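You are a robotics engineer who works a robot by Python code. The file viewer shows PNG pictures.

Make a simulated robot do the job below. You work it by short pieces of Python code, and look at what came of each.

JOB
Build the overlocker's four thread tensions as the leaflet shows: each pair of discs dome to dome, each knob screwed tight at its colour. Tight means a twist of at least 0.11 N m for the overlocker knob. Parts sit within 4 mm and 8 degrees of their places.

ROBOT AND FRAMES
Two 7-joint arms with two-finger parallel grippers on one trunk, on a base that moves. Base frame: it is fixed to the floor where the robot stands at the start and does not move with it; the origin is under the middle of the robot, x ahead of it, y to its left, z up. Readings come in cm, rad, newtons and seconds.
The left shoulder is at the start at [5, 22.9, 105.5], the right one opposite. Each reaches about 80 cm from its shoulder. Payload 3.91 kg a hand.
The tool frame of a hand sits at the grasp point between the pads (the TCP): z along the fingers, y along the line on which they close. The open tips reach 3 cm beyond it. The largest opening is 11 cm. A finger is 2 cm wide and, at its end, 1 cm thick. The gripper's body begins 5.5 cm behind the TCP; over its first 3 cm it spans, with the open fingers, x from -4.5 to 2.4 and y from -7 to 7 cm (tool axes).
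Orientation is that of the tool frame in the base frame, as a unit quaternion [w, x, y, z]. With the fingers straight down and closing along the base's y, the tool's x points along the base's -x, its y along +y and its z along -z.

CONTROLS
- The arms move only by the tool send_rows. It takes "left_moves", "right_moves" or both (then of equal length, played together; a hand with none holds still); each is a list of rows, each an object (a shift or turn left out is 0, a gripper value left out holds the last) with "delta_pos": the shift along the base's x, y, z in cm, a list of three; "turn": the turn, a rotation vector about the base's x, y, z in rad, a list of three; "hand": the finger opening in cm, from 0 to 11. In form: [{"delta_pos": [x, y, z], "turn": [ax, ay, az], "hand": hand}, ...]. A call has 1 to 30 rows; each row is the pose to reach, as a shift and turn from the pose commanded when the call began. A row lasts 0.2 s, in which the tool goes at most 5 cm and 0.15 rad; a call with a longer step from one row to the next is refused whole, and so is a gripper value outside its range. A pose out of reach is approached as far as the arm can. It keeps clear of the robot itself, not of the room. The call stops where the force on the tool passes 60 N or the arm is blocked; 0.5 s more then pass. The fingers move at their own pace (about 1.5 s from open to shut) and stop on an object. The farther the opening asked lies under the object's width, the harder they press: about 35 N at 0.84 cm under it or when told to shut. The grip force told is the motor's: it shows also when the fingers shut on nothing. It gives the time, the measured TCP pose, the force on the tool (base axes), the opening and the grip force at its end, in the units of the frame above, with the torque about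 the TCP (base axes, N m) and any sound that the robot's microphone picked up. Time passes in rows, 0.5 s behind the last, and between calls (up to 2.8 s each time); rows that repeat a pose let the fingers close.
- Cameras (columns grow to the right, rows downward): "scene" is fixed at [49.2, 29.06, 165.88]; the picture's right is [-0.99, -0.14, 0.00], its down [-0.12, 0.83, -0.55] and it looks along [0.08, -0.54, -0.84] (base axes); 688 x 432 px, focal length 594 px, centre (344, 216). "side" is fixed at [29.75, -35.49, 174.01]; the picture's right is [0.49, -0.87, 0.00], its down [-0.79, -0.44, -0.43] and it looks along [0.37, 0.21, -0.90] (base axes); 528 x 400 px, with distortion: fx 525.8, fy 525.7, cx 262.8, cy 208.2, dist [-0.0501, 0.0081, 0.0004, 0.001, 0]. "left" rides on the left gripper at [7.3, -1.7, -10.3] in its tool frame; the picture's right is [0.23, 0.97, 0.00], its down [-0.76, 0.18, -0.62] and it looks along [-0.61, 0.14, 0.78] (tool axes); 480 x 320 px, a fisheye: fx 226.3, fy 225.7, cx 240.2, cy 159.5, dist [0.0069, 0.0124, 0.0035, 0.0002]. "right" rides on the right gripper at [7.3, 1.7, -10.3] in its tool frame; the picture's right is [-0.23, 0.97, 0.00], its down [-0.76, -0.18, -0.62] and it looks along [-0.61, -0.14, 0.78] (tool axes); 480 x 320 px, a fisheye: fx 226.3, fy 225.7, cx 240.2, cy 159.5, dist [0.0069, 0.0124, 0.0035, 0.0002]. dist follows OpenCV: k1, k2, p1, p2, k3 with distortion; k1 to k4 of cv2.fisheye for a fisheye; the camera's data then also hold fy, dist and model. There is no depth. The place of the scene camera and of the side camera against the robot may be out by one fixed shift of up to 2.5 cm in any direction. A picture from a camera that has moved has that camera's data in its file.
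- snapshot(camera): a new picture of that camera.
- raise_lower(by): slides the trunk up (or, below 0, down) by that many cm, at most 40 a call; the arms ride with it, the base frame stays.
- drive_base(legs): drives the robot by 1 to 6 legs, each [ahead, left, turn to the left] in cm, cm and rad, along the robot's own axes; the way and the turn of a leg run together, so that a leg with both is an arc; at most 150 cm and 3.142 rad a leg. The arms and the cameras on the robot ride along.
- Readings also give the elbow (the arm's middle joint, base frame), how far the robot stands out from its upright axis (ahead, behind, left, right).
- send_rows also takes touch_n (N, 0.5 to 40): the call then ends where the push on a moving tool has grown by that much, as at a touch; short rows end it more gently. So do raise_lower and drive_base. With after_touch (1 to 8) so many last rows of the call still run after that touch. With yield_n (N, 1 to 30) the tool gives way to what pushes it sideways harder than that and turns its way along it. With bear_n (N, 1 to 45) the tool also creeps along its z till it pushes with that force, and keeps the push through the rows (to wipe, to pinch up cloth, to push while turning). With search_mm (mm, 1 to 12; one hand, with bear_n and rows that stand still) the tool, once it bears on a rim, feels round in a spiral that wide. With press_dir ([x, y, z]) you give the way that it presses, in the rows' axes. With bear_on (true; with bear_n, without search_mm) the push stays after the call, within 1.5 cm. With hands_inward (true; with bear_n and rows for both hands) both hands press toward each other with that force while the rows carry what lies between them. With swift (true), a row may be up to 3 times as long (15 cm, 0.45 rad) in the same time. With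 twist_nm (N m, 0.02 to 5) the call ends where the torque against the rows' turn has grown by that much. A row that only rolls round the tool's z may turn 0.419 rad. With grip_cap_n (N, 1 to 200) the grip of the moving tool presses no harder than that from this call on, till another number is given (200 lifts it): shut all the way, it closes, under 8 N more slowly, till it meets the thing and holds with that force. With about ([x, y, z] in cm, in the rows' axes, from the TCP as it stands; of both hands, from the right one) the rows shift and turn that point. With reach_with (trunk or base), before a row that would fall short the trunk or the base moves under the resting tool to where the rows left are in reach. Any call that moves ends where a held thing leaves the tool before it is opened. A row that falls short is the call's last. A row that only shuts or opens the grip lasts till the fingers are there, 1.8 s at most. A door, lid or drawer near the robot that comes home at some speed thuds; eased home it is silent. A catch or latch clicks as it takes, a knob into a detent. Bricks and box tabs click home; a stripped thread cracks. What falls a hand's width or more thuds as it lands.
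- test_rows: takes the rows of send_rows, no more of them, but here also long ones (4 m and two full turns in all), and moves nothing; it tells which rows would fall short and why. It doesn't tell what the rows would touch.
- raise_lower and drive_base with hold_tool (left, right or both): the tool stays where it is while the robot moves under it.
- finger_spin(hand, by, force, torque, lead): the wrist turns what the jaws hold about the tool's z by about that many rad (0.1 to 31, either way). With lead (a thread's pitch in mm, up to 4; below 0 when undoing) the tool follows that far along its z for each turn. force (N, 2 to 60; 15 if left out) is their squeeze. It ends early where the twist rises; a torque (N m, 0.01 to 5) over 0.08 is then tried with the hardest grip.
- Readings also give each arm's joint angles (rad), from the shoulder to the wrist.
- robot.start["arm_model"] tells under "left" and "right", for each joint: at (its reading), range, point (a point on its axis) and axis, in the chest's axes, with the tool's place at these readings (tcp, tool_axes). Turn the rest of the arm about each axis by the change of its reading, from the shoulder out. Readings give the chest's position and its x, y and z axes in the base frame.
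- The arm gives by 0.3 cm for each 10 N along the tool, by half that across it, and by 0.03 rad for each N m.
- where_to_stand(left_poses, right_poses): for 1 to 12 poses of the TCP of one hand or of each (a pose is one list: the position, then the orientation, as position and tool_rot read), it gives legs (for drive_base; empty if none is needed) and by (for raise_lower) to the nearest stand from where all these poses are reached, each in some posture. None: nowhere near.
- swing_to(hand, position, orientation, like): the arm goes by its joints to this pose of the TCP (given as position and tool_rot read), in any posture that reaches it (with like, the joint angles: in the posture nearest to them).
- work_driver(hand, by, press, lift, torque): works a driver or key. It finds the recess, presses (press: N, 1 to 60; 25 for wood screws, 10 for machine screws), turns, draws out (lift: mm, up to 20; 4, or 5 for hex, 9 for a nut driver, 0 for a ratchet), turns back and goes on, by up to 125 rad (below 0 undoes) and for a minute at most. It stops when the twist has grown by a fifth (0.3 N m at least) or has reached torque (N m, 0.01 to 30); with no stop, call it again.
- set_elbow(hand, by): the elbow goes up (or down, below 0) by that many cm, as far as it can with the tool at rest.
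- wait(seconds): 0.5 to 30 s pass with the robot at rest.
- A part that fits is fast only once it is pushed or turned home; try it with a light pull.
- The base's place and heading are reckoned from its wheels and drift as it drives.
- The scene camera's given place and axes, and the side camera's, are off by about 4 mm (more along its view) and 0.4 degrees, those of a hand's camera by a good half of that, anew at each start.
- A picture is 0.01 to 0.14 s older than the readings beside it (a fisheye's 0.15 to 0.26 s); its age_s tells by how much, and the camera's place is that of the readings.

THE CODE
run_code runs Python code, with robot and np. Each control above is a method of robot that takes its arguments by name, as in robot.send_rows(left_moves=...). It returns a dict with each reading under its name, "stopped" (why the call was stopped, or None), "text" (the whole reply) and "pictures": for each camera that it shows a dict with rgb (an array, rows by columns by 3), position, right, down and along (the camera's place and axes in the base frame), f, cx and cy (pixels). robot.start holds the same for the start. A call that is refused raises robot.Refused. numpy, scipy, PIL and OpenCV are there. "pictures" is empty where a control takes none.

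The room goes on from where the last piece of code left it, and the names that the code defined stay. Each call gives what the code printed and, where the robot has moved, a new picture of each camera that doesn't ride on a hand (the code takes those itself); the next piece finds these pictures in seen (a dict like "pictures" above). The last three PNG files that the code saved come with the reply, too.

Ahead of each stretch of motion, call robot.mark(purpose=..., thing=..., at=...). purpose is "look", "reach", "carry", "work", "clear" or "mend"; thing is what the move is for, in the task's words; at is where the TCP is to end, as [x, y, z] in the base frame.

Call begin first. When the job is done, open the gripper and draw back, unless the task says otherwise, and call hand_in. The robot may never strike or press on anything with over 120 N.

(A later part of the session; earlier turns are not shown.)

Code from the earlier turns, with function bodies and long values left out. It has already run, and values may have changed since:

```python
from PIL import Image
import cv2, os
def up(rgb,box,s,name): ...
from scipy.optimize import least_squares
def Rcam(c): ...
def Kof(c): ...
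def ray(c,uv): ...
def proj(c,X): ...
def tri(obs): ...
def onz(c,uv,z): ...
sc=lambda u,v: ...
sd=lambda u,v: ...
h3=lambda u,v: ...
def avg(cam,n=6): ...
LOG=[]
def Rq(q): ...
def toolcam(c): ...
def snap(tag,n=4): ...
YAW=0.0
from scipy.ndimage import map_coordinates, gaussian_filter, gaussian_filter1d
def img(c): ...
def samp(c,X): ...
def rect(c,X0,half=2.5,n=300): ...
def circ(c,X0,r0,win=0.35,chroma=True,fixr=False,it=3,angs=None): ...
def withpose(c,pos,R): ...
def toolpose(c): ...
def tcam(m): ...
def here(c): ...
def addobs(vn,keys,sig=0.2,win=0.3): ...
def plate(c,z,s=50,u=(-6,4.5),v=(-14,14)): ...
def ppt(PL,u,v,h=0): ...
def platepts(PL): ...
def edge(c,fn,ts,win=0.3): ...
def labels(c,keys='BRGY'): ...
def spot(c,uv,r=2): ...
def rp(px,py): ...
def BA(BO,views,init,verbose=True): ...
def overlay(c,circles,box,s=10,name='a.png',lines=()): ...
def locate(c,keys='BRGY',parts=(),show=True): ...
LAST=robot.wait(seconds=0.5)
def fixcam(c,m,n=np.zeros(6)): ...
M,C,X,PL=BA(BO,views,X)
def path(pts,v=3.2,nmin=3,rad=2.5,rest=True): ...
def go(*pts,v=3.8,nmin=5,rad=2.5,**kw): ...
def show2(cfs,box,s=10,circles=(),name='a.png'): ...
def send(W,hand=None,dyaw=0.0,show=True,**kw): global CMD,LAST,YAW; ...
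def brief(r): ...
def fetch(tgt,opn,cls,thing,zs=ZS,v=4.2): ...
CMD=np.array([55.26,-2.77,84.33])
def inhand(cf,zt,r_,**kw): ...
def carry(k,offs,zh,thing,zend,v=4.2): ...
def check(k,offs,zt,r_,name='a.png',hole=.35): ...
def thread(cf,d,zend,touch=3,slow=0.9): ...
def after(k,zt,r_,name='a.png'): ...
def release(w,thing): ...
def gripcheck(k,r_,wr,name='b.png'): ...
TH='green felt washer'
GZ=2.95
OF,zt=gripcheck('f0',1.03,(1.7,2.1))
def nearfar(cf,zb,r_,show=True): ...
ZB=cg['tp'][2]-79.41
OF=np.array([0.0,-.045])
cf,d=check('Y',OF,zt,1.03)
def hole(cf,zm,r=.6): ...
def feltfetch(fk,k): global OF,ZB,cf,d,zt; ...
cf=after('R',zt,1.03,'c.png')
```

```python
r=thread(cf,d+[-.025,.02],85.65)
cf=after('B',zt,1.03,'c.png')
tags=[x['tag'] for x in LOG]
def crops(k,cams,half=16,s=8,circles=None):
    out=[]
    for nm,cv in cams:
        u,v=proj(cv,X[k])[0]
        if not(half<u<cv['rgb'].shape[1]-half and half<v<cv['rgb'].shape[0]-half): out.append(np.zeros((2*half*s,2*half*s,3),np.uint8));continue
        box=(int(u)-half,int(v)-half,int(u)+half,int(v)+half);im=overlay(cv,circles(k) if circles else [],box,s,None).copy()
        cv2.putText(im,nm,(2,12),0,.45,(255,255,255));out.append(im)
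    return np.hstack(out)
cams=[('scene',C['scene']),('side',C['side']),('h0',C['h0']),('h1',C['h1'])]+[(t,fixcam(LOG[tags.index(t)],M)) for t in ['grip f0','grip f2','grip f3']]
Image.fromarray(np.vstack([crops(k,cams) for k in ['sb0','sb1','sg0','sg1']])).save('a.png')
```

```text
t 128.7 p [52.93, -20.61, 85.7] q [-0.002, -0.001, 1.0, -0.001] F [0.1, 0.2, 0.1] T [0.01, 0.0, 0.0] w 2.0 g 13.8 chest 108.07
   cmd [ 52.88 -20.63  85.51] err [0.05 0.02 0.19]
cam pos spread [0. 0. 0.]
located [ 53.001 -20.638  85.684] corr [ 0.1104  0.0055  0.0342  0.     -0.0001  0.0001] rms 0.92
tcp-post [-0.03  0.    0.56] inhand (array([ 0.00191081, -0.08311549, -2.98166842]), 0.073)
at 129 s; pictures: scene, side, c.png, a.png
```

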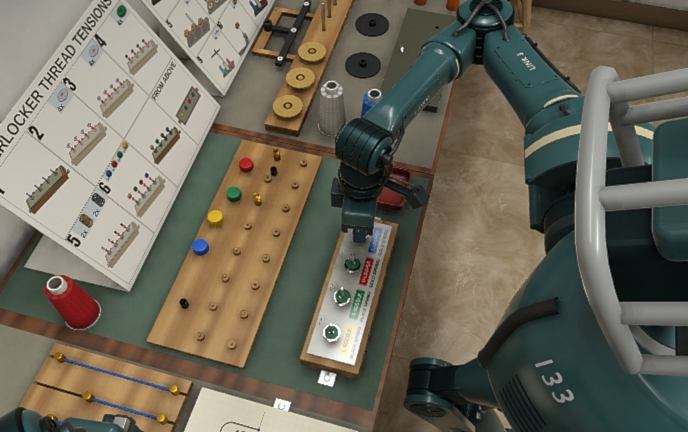

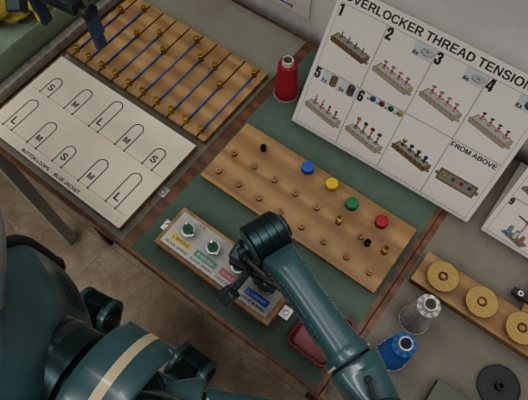

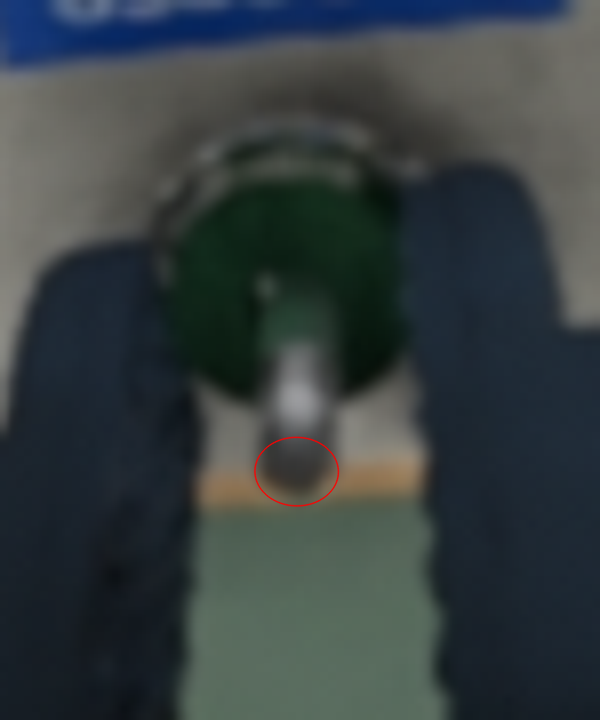

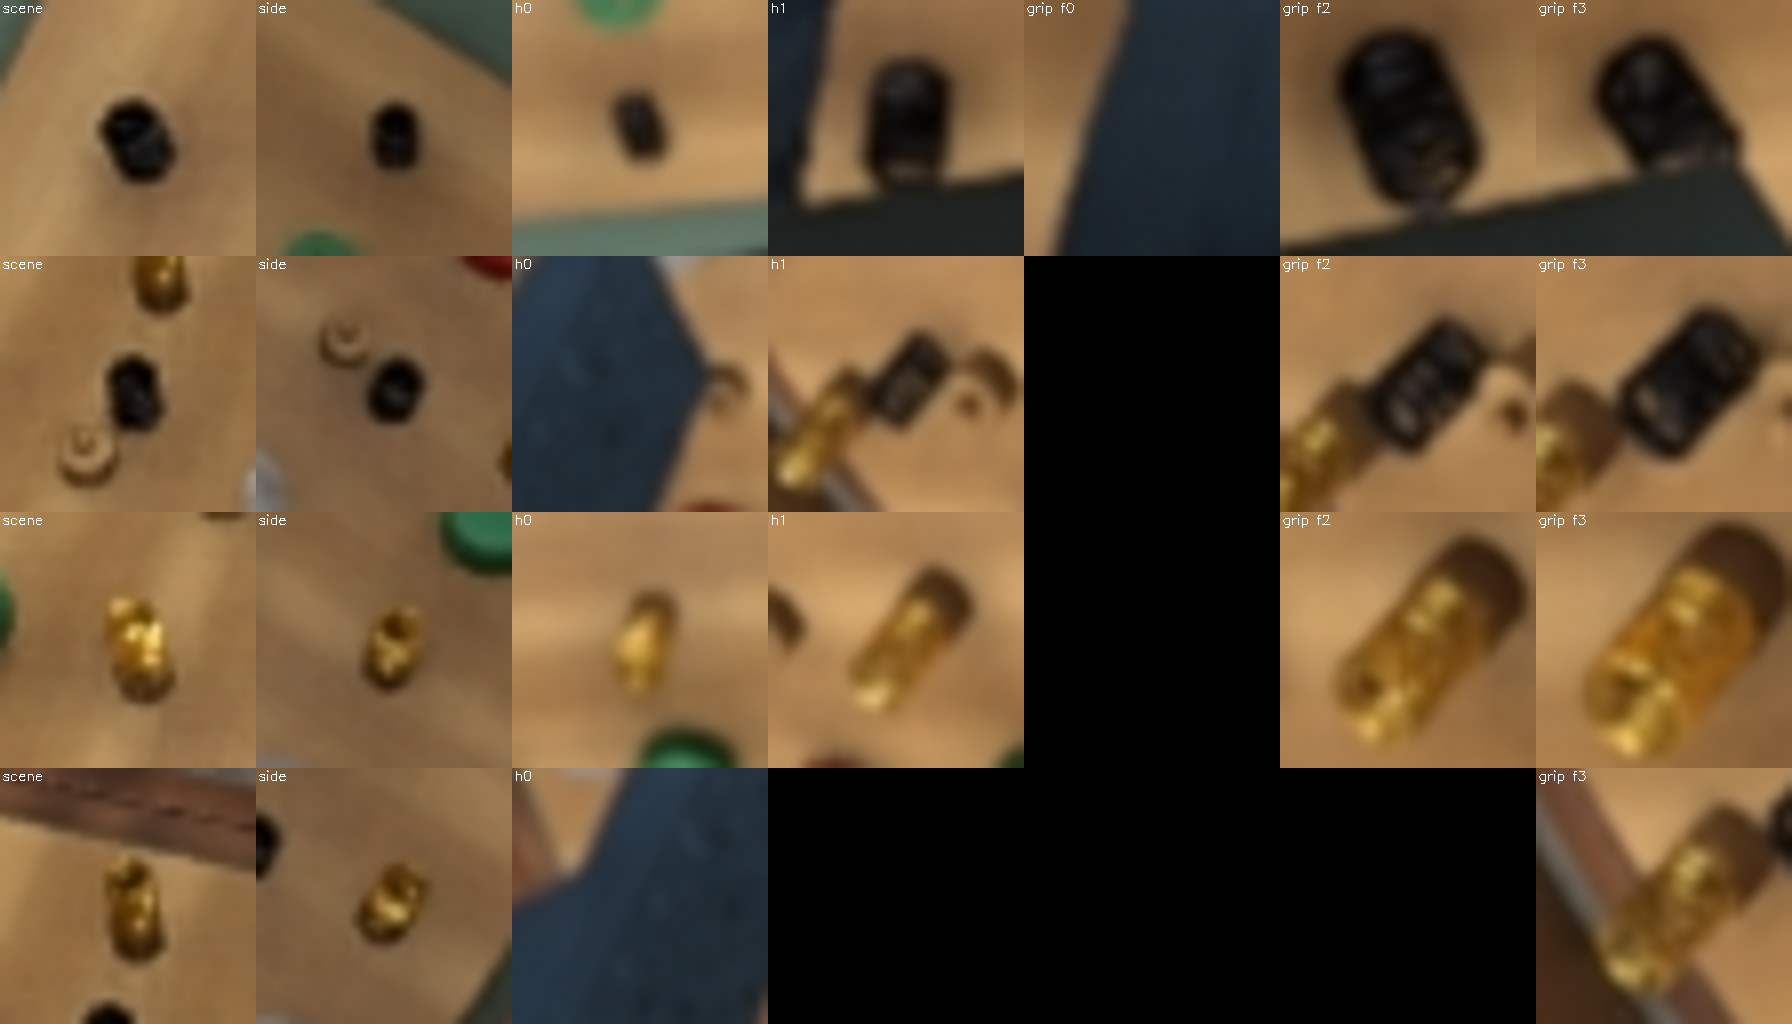

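```python
from scipy.spatial import ConvexHull
def hull(cv,p,n=60):
    th=np.linspace(0,2*np.pi,n,endpoint=False);x,y,zb,ztp,r_=p
    Q=np.vstack([np.c_[x+r_*np.cos(th),y+r_*np.sin(th),np.full(n,z)] for z in(zb,ztp)]);uv=proj(cv,Q);return uv[ConvexHull(uv).vertices]
def sdist(H,E):
    A=H;B=np.roll(H,-1,0);T=B-A;N=np.c_[T[:,1],-T[:,0]]/np.linalg.norm(T,axis=1)[:,None]
    return ((E[:,None,:]-A[None])*N[None]).sum(-1).max(1)
def edges(cv,p,feat,win=2.5,n=60,mask=None):
    H=hull(cv,p);H2=np.vstack([H,H[:1]]);s=np.r_[0,np.cumsum(np.linalg.norm(np.diff(H2,axis=0),axis=1))];u=np.linspace(0,s[-1],n,endpoint=False)
    Pt=np.c_[np.interp(u,s,H2[:,0]),np.interp(u,s,H2[:,1])];T=np.roll(Pt,-1,0)-np.roll(Pt,1,0);N=np.c_[T[:,1],-T[:,0]];N/=np.linalg.norm(N,axis=1)[:,None]
    ss=np.linspace(-win,win,51);G=Pt[:,None]+ss[None,:,None]*N[:,None];F=feat(img(cv))
    V=map_coordinates(F,[G[...,1],G[...,0]],order=3);g=gaussian_filter1d(V,3,axis=1,order=1,mode='nearest');j=g.argmax(1);gm=g.max(1)
    ok=(j>2)&(j<48)&(gm>0.4*np.percentile(gm,75));E=(Pt+ss[j][:,None]*N)[ok]
    return E if mask is None else E[mask(E)]
def cylfit(cvs,p0,feat,prior=None,it=3):
    p=np.array(p0,float);sg=np.array(prior if prior is not None else [9,9,9,9,9.])
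    for i in range(it):
        Es=[edges(cv,p,feat,win=3 if i==0 else 2) for cv in cvs]
        f=lambda q:np.r_[np.concatenate([sdist(hull(cv,q),E) for cv,E in zip(cvs,Es)])/0.4,(q-p0)/sg]
        s=least_squares(f,p,loss='cauchy',diff_step=None);p=s.x
    return p,np.median(abs(s.fun))*.4
dark=lambda I:I[...,0]
def lv(t): return fixcam(LOG[[x['tag'] for x in LOG].index(t)],M)
cy=lambda p,col=(0,255,255):[([p[0],p[1],p[2]],p[4],col),([p[0],p[1],p[3]],p[4],col)]
SP={}
SP['sb0'],e=cylfit([C['scene'],C['side'],C['h0'],C['h1'],lv('grip f2'),lv('grip f3')],[79.2,-5.46,78.7,80.5,.58],dark);print(SP['sb0'].round(2),e)
SP['sb1'],e=cylfit([C['scene'],C['side'],C['h1'],lv('grip f2'),lv('grip f3'),lv('grip d5'),lv('grip d4')],[70.59,-33.11,78.7,80.5,.58],dark);print(SP['sb1'].round(2),e)
for k in('sg0','sg1'): SP[k]=np.r_[X[k][:2],79.45,81.2,.58]
Image.fromarray(np.vstack([crops(k,cams,circles=lambda k:cy(SP[k])) for k in ['sb0','sb1','sg0','sg1']])).save('a.png')
```

```text
[79.18 -5.47 78.76 80.17  0.57] 0.22040586814603227
[ 70.62 -33.24  78.62  80.07   0.56] 0.24063454263115536
at 129 s; pictures: a.png
```

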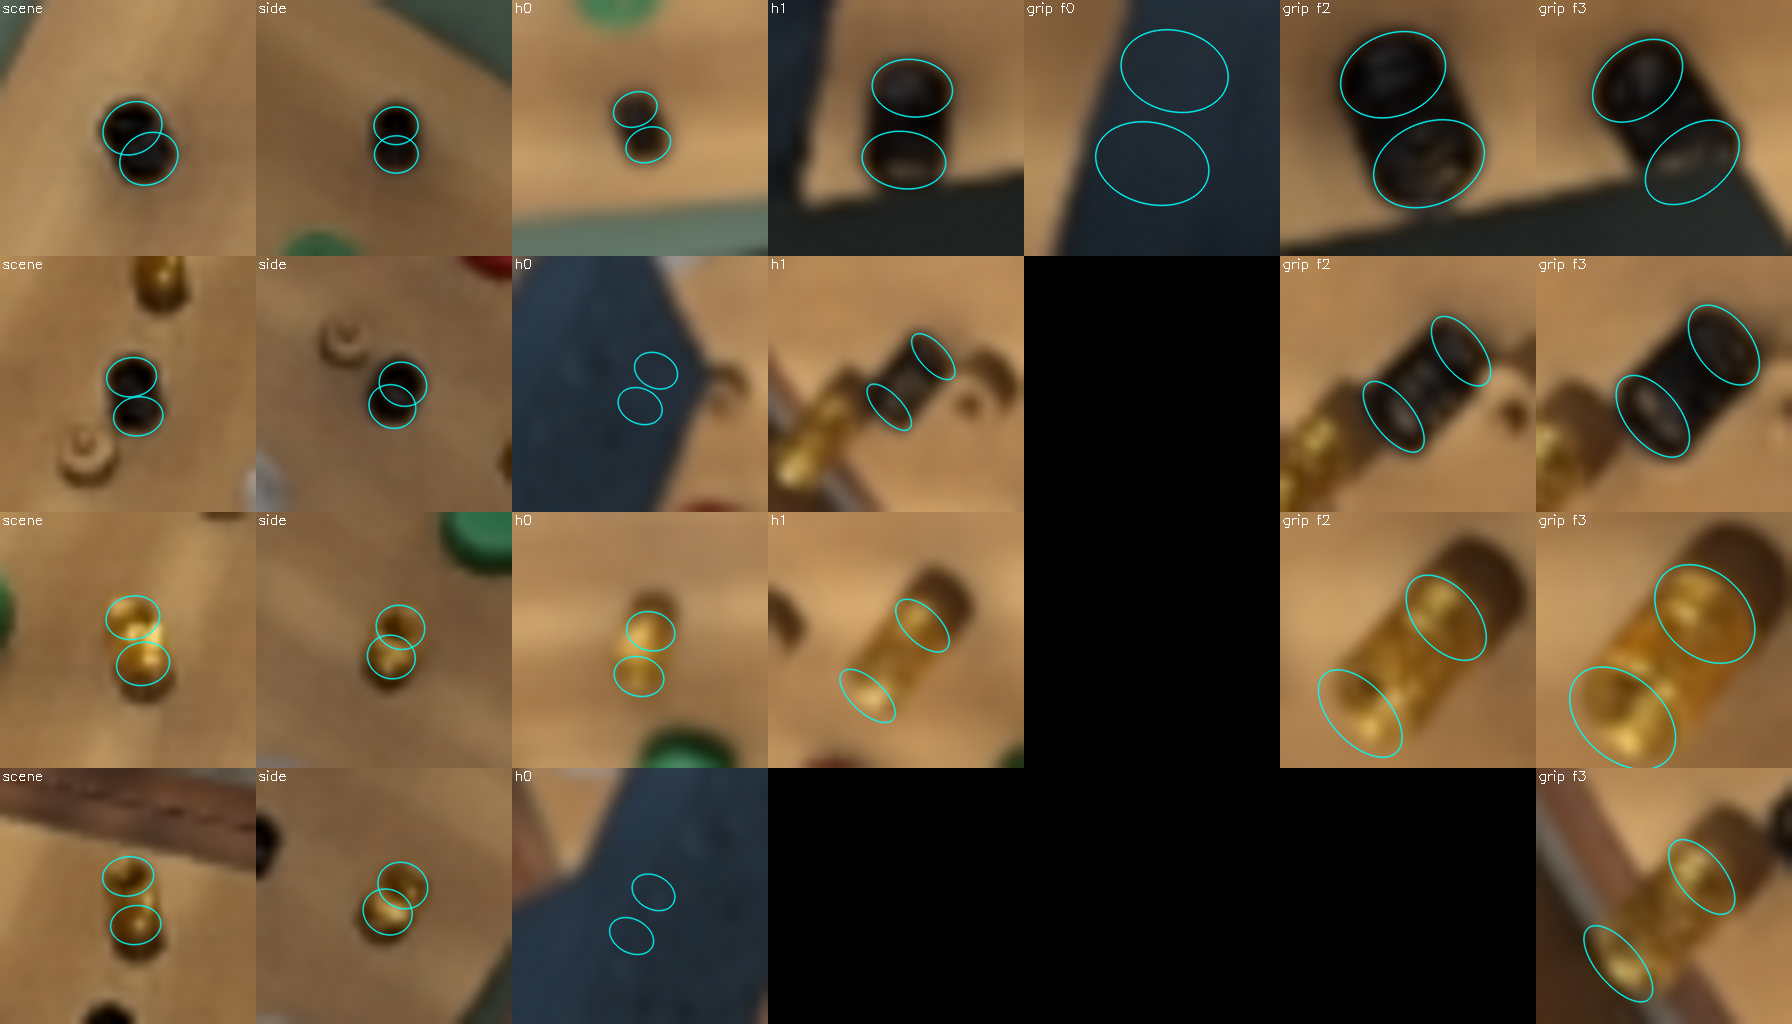

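```python
release(3.0,TH)
TH='black spring'
fetch([79.17,-5.42,82.45],2.6,0.75,TH)
c=snap('grip sb0');cg=fixcam(c,M);print(cg['tp'],SP['sb0'])
overlay(cg,cy(SP['sb0']),(205,88,270,150),12,'b.png');
```

```text
t 129.3 p [52.92, -20.61, 85.69] q [-0.002, -0.001, 1.0, -0.001] F [-0.1, -0.9, 0.4] T [-0.04, -0.01, -0.02] w 3.02 g 0.1 chest 108.07
    ['right_mean force: [0.25, 0.25, 0.31]']
   cmd [ 52.88 -20.63  85.51] err [0.04 0.02 0.18]
t 134.1 p [79.21, -5.33, 82.4] q [-0.002, -0.001, 1.0, -0.001] F [-0.4, -0.5, 0.2] T [0.02, -0.02, 0.01] w 0.81 g 0.1 chest 108.0
    ['right_mean force: [-0.04, 0.0, 0.22]']
   cmd [79.17 -5.42 82.45] err [ 0.04  0.09 -0.05]
cam pos spread [0. 0. 0.]
[79.21536291 -5.28193212 82.45499014] [79.18291023 -5.47257745 78.75706959 80.16585101  0.57049133]
at 134 s; pictures: scene, side, b.png
```

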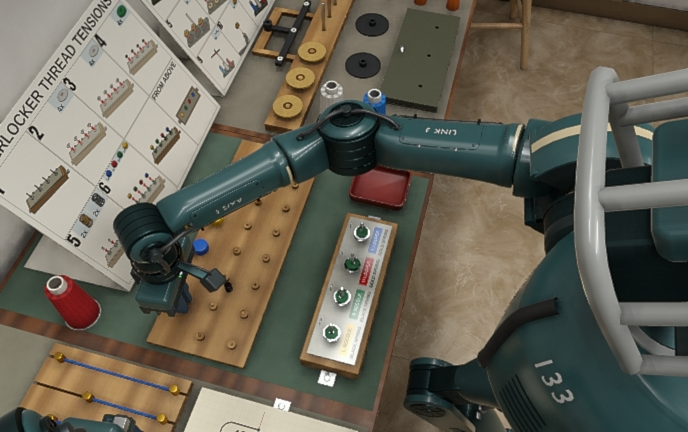

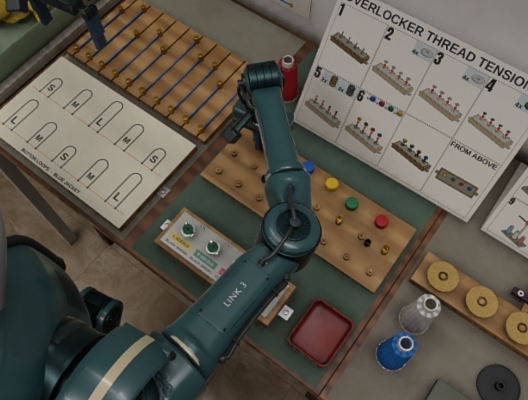

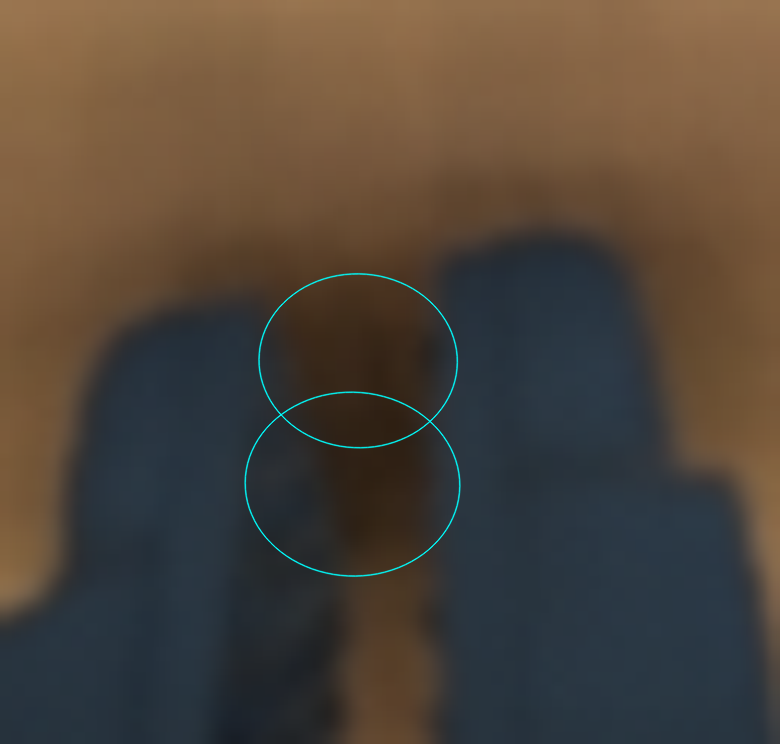

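```python
print(LAST['text'])
up(c['rgb'],(0,0,480,320),3,'a.png')
up(seen['scene']['rgb'],(120,200,330,380),6,'b.png')
up(seen['side']['rgb'],(180,90,400,300),5,'c.png')
```

```text
t: 134.1
left_position: [69.68, 26.76, 108.32]
left_tool_rot: [0.0, -0.001, 1.0, 0.0]
left_contact_force: [0.5, 0.6, 0.4]
left_mean force: [-0.19, 0.02, 0.06]
left_wrist_torque: [-0.02, -0.01, 0.0]
left_gripper_width: 10.99
left_finger_force: 0.1
left_joint angles: [1.899, 0.672, -1.445, 1.424, -1.353, 1.929, -2.334]
left_elbow: [48.72, 45.72, 116.51]
right_position: [79.21, -5.33, 82.4]
right_tool_rot: [-0.002, -0.001, 1.0, -0.001]
right_contact_force: [-0.4, -0.5, 0.2]
right_mean force: [-0.04, 0.0, 0.22]
right_wrist_torque: [0.02, -0.02, 0.01]
right_gripper_width: 0.81
right_finger_force: 0.1
right_joint angles: [1.4, 0.229, -1.459, 0.935, -1.747, 1.534, -2.445]
right_elbow: [54.78, -23.1, 103.12]
right joints allow a turn about the tool's z of: [5.585, -0.524]
trunk travel left (down, up): [-30.1, 20.2]
robot x, y, heading: [20.11, 5.03, 0.0]
stands out: [64.2, 29.5, 47.3, 34.6]
chest position: [19.73, 4.96, 108.0]
chest axes: [[1.0, 0.0007, 0.0], [-0.0007, 1.0, 0.0], [0.0, 0.0, 1.0]]
at 134 s; pictures: a.png, b.png, c.png
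```

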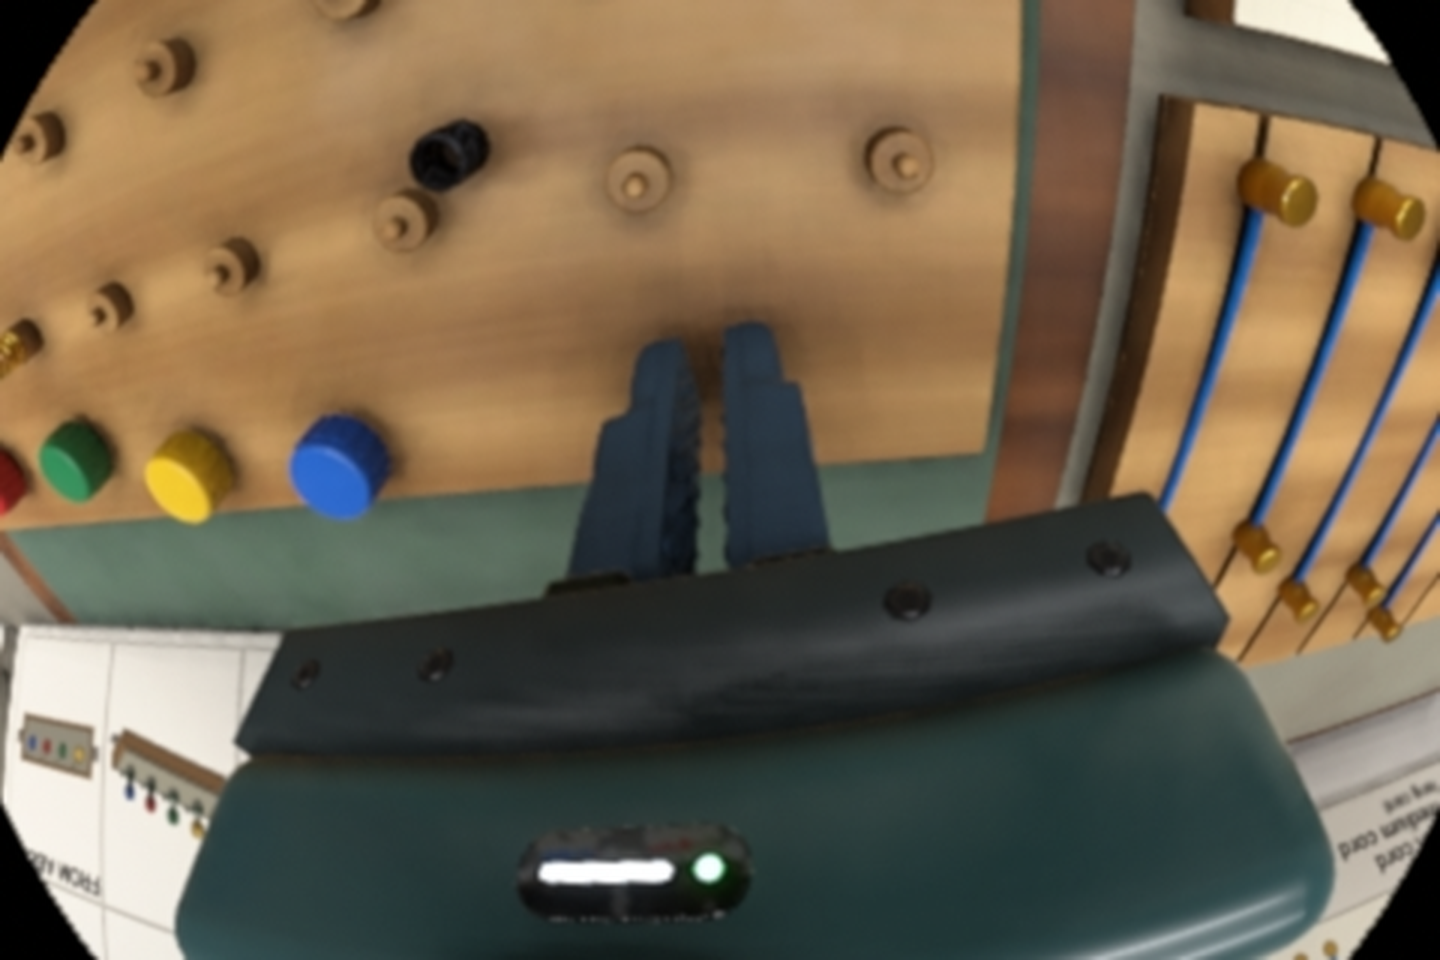

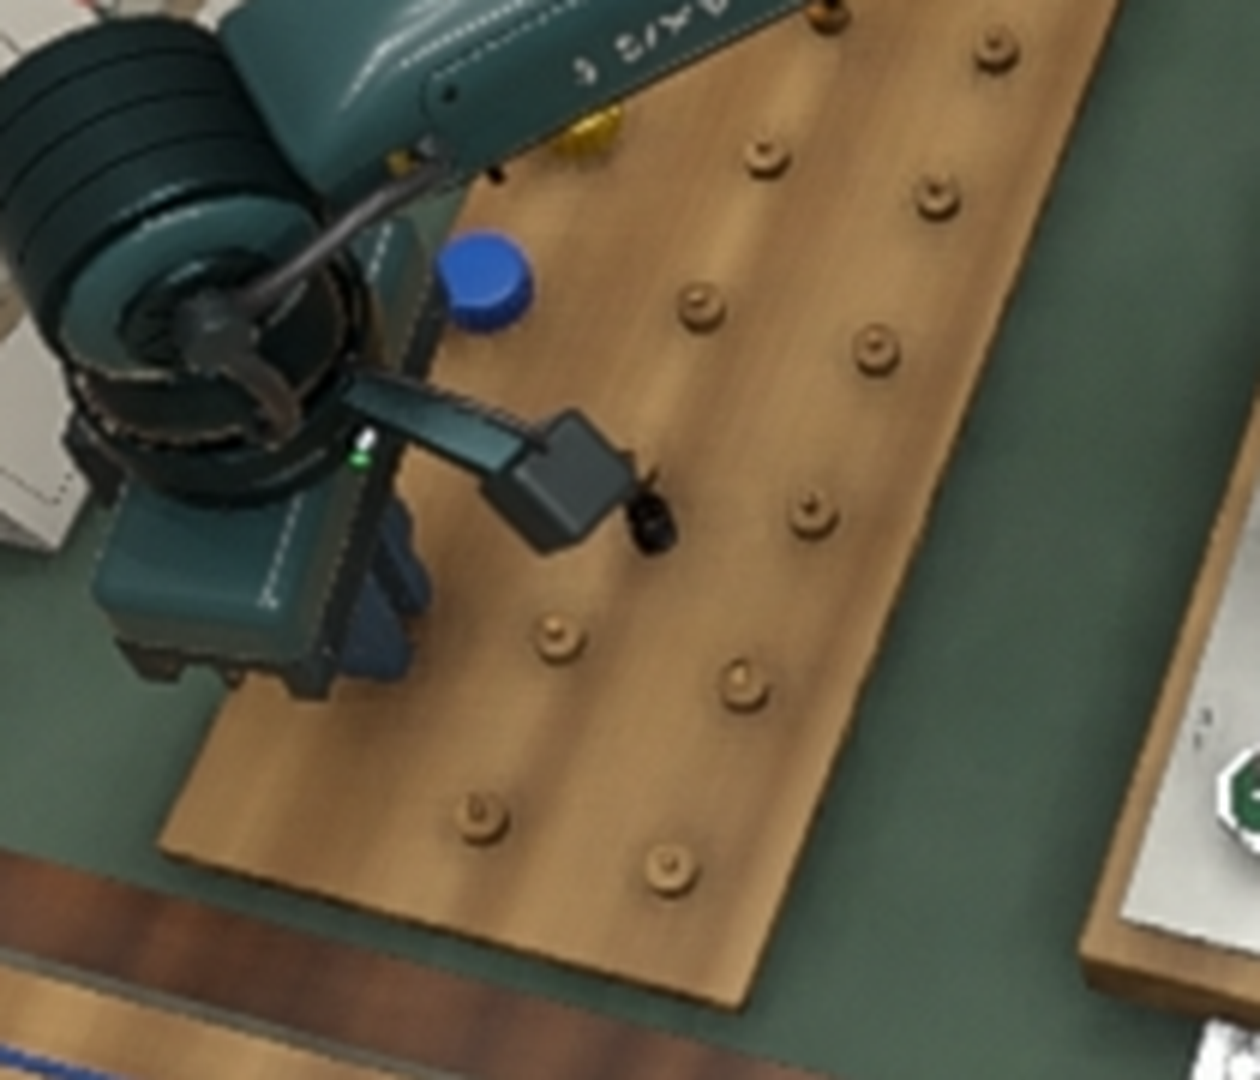

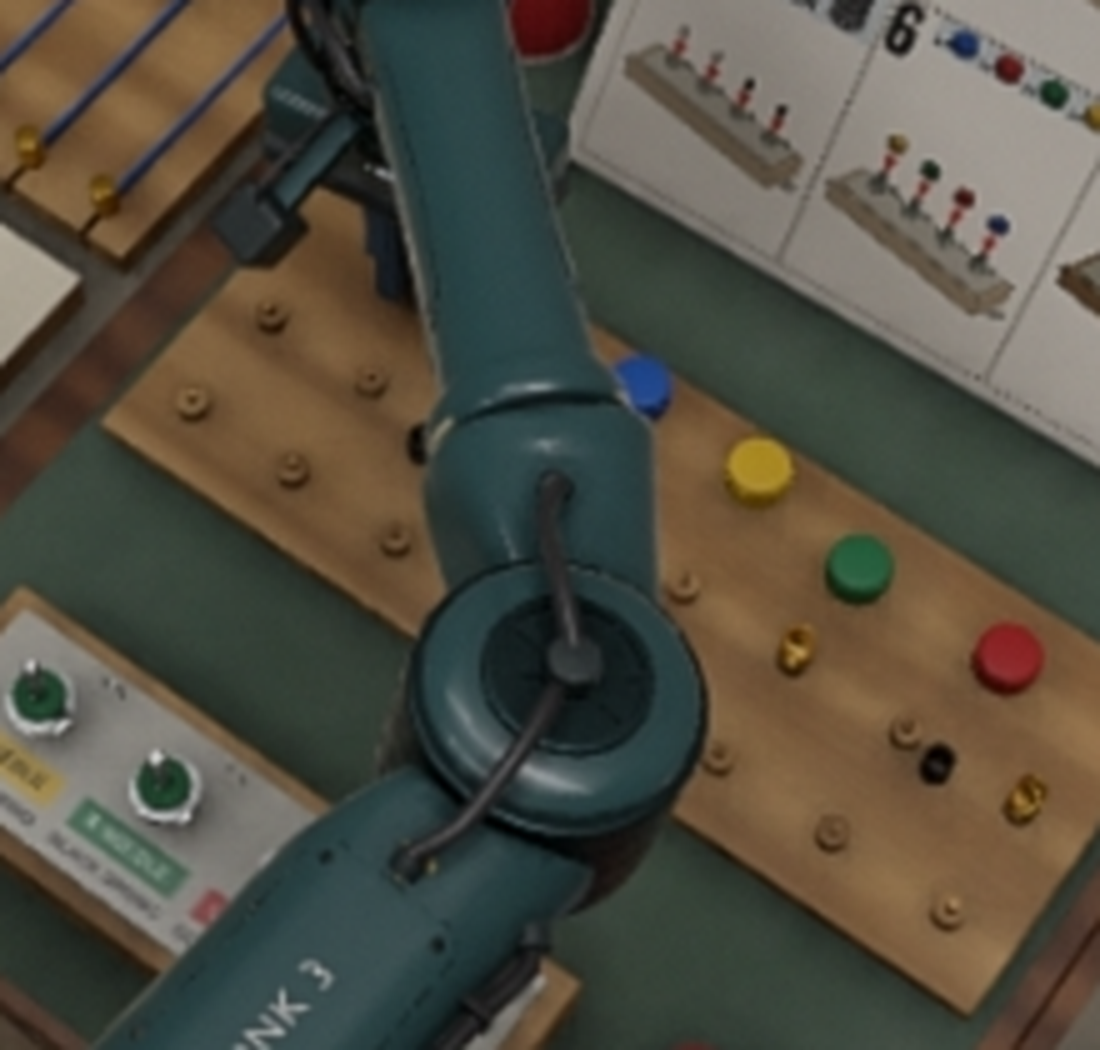

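```python
def fixed(name,pic): return withpose(pic,C[name]['position'],Rcam(C[name]))
sN=fixed('scene',seen['scene']);dN=fixed('side',seen['side'])
p0=onz(cg,(150,51.2),79.4);print(p0,onz(sN,(228.3,286.8),79.4))
SP['sb0'],e=cylfit([cg,sN],[p0[0],p0[1],78.7,80.15,.57],dark,prior=[9,9,.1,.1,.02]);print(SP['sb0'].round(2),e)
X['sb0']=np.r_[SP['sb0'][:2],79.4]
pegs={k:np.r_[X[k][:2],79.41] for k in ['f0','f1','f2','f3']}
ci=cy(SP['sb0'])+[(p,.6,(255,0,0)) for p in pegs.values()]+[(p+[0,0,.45],.17,(255,0,0)) for p in pegs.values()]
overlay(cg,ci,(110,25,240,100),10,'a.png');overlay(sN,ci,(205,262,250,315),14,'b.png');
```

```text
[73.11531697 -9.1773572  79.4       ] [72.99734072 -9.28496305 79.4       ]
[73.12 -9.32 78.39 79.8   0.61] 0.1606920962023355
at 134 s; pictures: a.png, b.png
```

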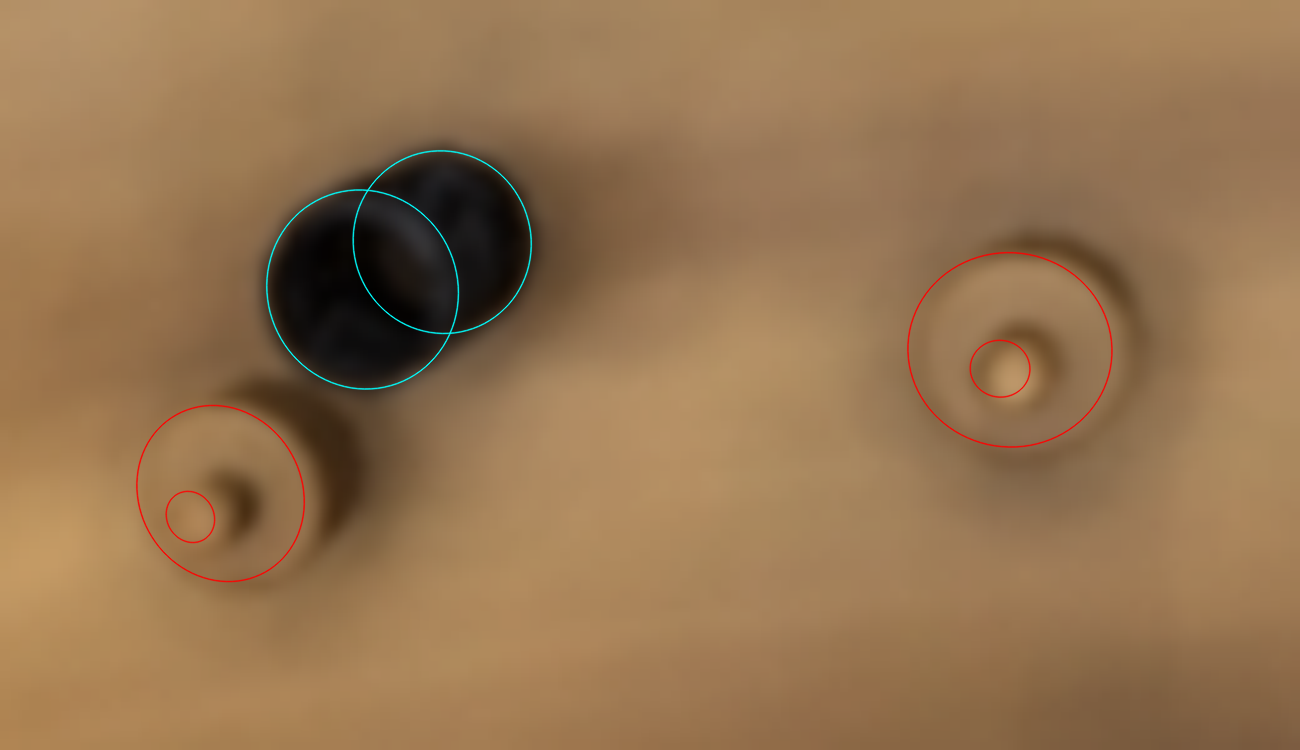

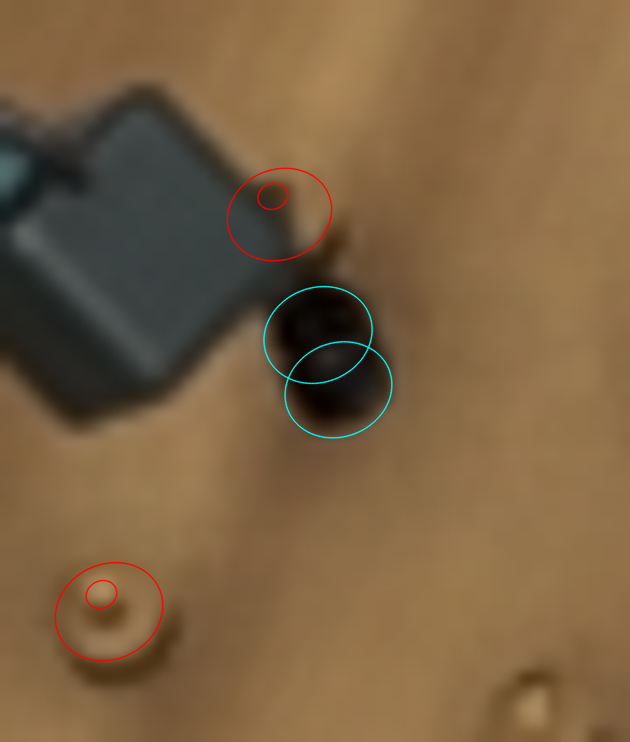

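```python
def turnmove(pts,yaw,hand=None,v=4.0,t0=0.1,t1=0.9,rad=2.5,rest=1,**kw):
    dy=yaw-YAW;n=max(5,int(np.ceil(abs(dy)*1.5/0.14/(t1-t0))))
    W=path([CMD]+list(pts),v,n,rad);n=len(W);t=np.clip((np.arange(1,n+1)/n-t0)/(t1-t0),0,1);Y=list(dy*(3*t*t-2*t**3))
    return send(np.vstack([W]+[W[-1:]]*rest),hand=hand,dyaw=np.array(Y+[dy]*rest),**kw)
robot.mark(purpose='mend',thing='black spring',at=[73.08,-9.36,82.45])
turnmove([[CMD[0],CMD[1],85.4],[73.08,-9.38,85.4],[73.08,-9.38,84.4]],np.radians(-58),hand=2.1,rad=2.0,t0=.1,t1=.95)
c=snap('over sb0');cg=fixcam(c,M);print(cg['tp'])
p,e=cylfit([cg],[73.1,-9.36,78.62,80.1,.58],dark,prior=[9,9,.01,.01,.02]);print(p.round(2),e)
ci=cy(p)+[(q,.6,(255,0,0)) for q in pegs.values()]
overlay(cg,ci,(170,60,310,170),8,'a.png');up(c['rgb'],(0,0,480,320),3,'b.png')
```

```text
t 137.3 p [73.07, -9.36, 84.6] q [0.0, 0.485, 0.874, -0.001] F [-0.7, -0.8, -0.2] T [-0.03, -0.02, 0.0] w 2.09 g 0.0 chest 108.0
   cmd [73.08 -9.38 84.4 ] err [-0.01  0.02  0.2 ]
cam pos spread [0. 0. 0.]
[73.08463499 -9.40570562 84.54086127]
[72.88 -9.51 78.62 80.1   0.59] 0.08740722682235613
at 137 s; pictures: scene, side, a.png, b.png
```

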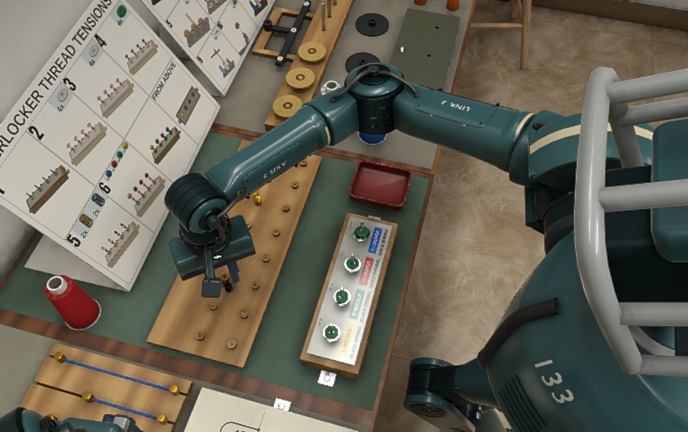

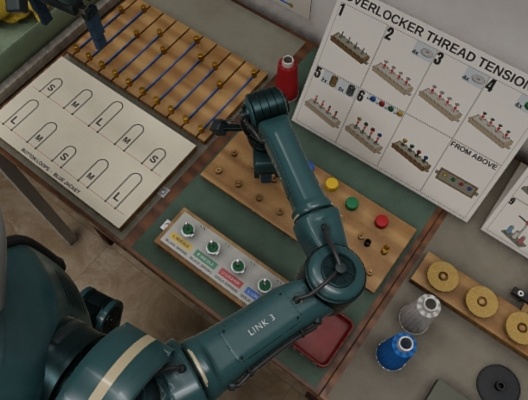

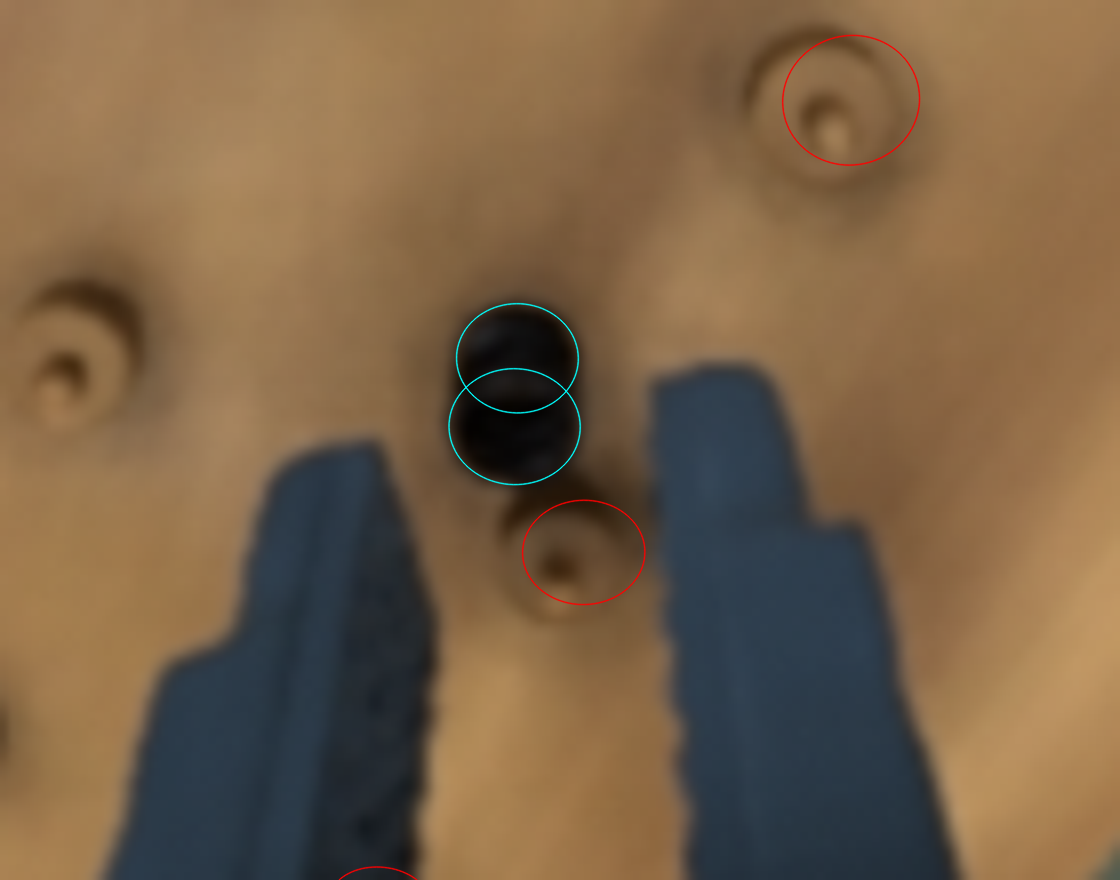

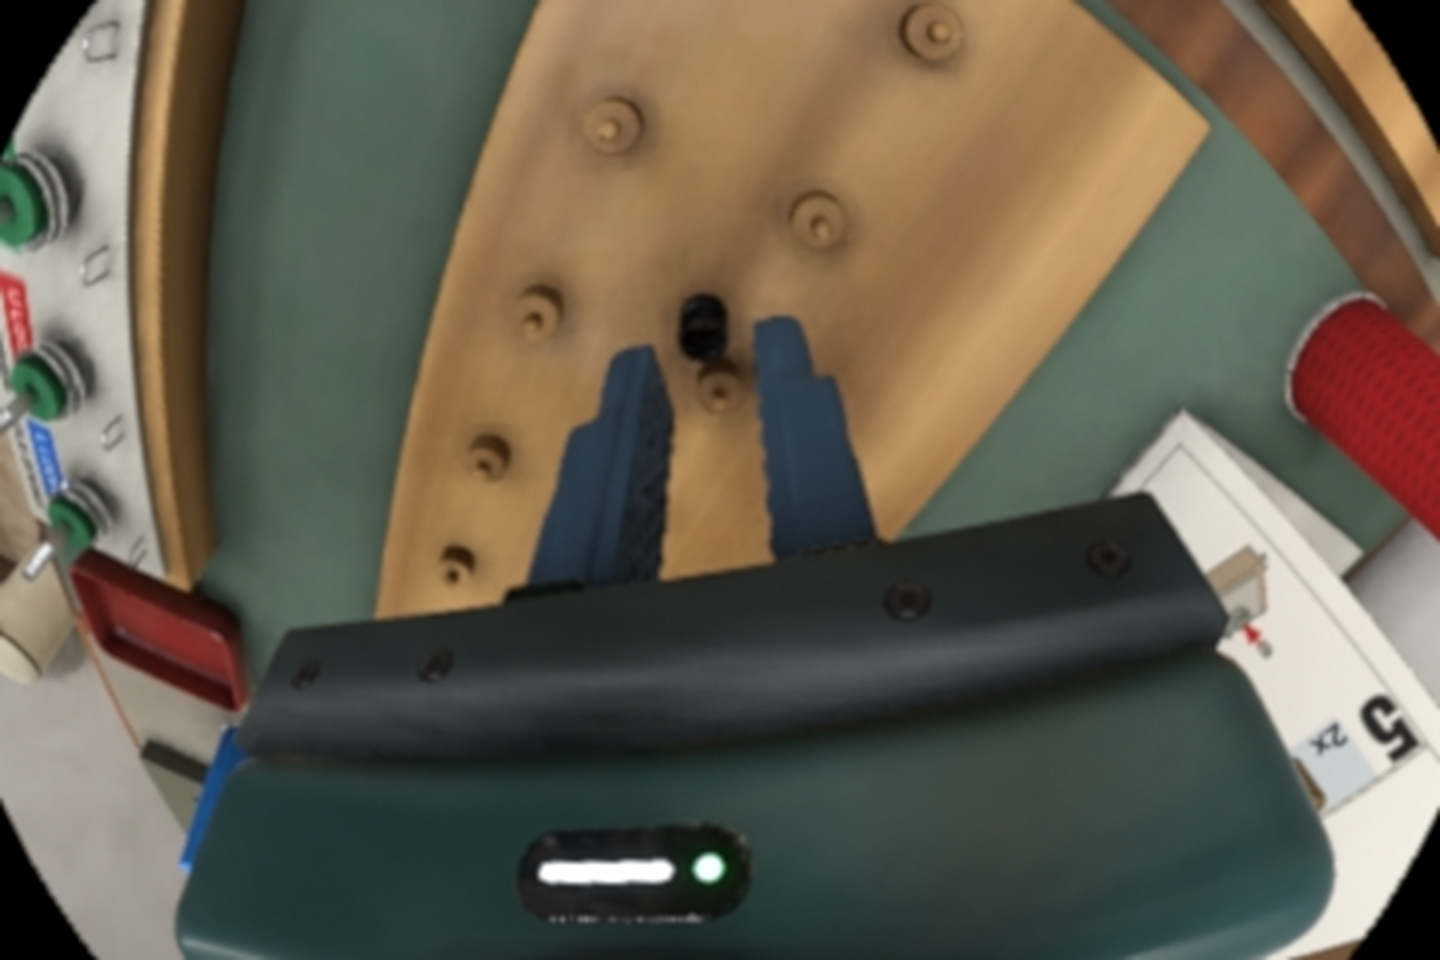

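```python
cYaw=c
t=CMD+[-.21,.01,-2.08]
send(np.array([np.r_[t[:2],z] for z in [CMD[2]-.2,CMD[2]-.55,CMD[2]-1.0,CMD[2]-1.45,CMD[2]-1.8,t[2]+.07,t[2],t[2]]]),touch_n=2.5)
c=snap('around sb0');cg=fixcam(c,M);print(cg['tp'])
p,e=cylfit([cg],[72.88,-9.51,78.62,80.1,.58],dark,prior=[9,9,.01,.01,.02]);print(p.round(2),e,'tool',(cg['tR'].T@(np.r_[p[:2],79.35]-cg['tp'])).round(2))
overlay(cg,cy(p),(195,80,285,160),10,'a.png');
```

```text
t 139.1 p [72.83, -9.34, 82.34] q [-0.001, 0.484, 0.875, 0.0] F [-0.6, -0.6, -0.6] T [0.02, 0.0, -0.02] w 2.09 g 0.0 chest 108.0
   cmd [72.87 -9.37 82.32] err [-0.04  0.03  0.02]
cam pos spread [0. 0. 0.]
[72.83699719 -9.31887379 82.31621501]
[72.87 -9.34 78.62 80.1   0.58] 0.157576923520381 tool [-0.03  0.01  2.97]
at 139 s; pictures: scene, side, a.png
```

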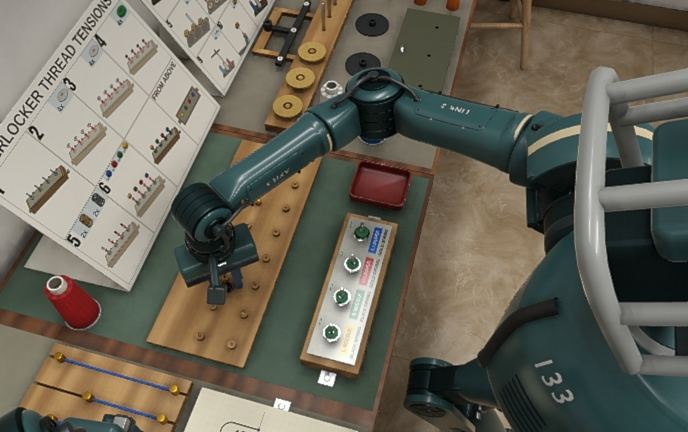

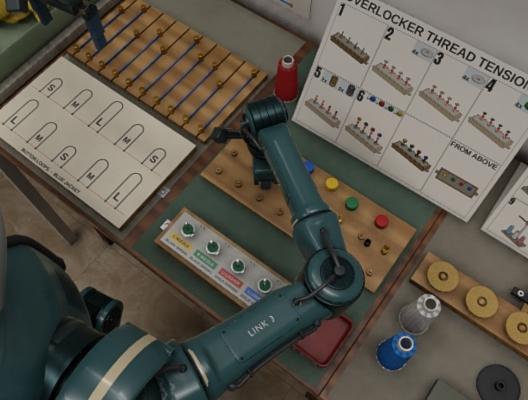

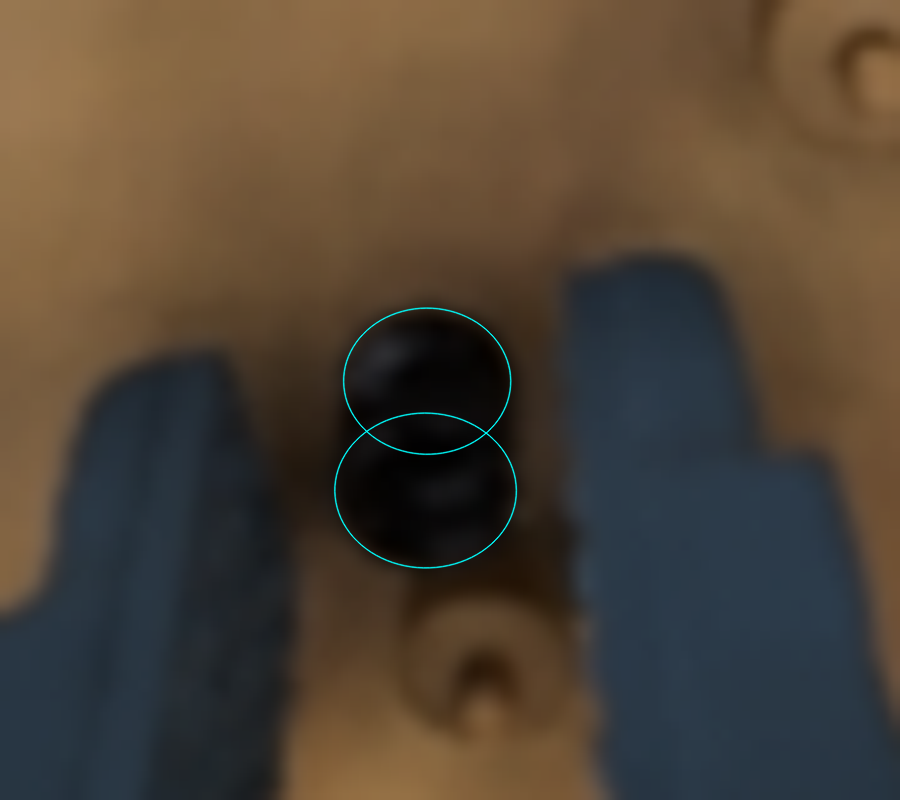

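```python
send([CMD.copy()],hand=0.0,grip_cap_n=5)
c=snap('grip sb0');cg=fixcam(c,M);print(cg['tp'])
overlay(cg,cy(p),(195,80,285,160),10,'a.png');
```

```text
t 140.6 p [72.83, -9.34, 82.34] q [-0.001, 0.484, 0.875, 0.0] F [0.7, 0.6, 0.7] T [-0.02, -0.02, 0.01] w 1.22 g 3.7 chest 108.0
    ['right_mean force: [-0.06, -0.03, 0.02]']
   cmd [72.87 -9.37 82.32] err [-0.04  0.03  0.02]
cam pos spread [0. 0. 0.]
[72.83057018 -9.32385552 82.3158623 ]
at 141 s; pictures: scene, side, a.png
```

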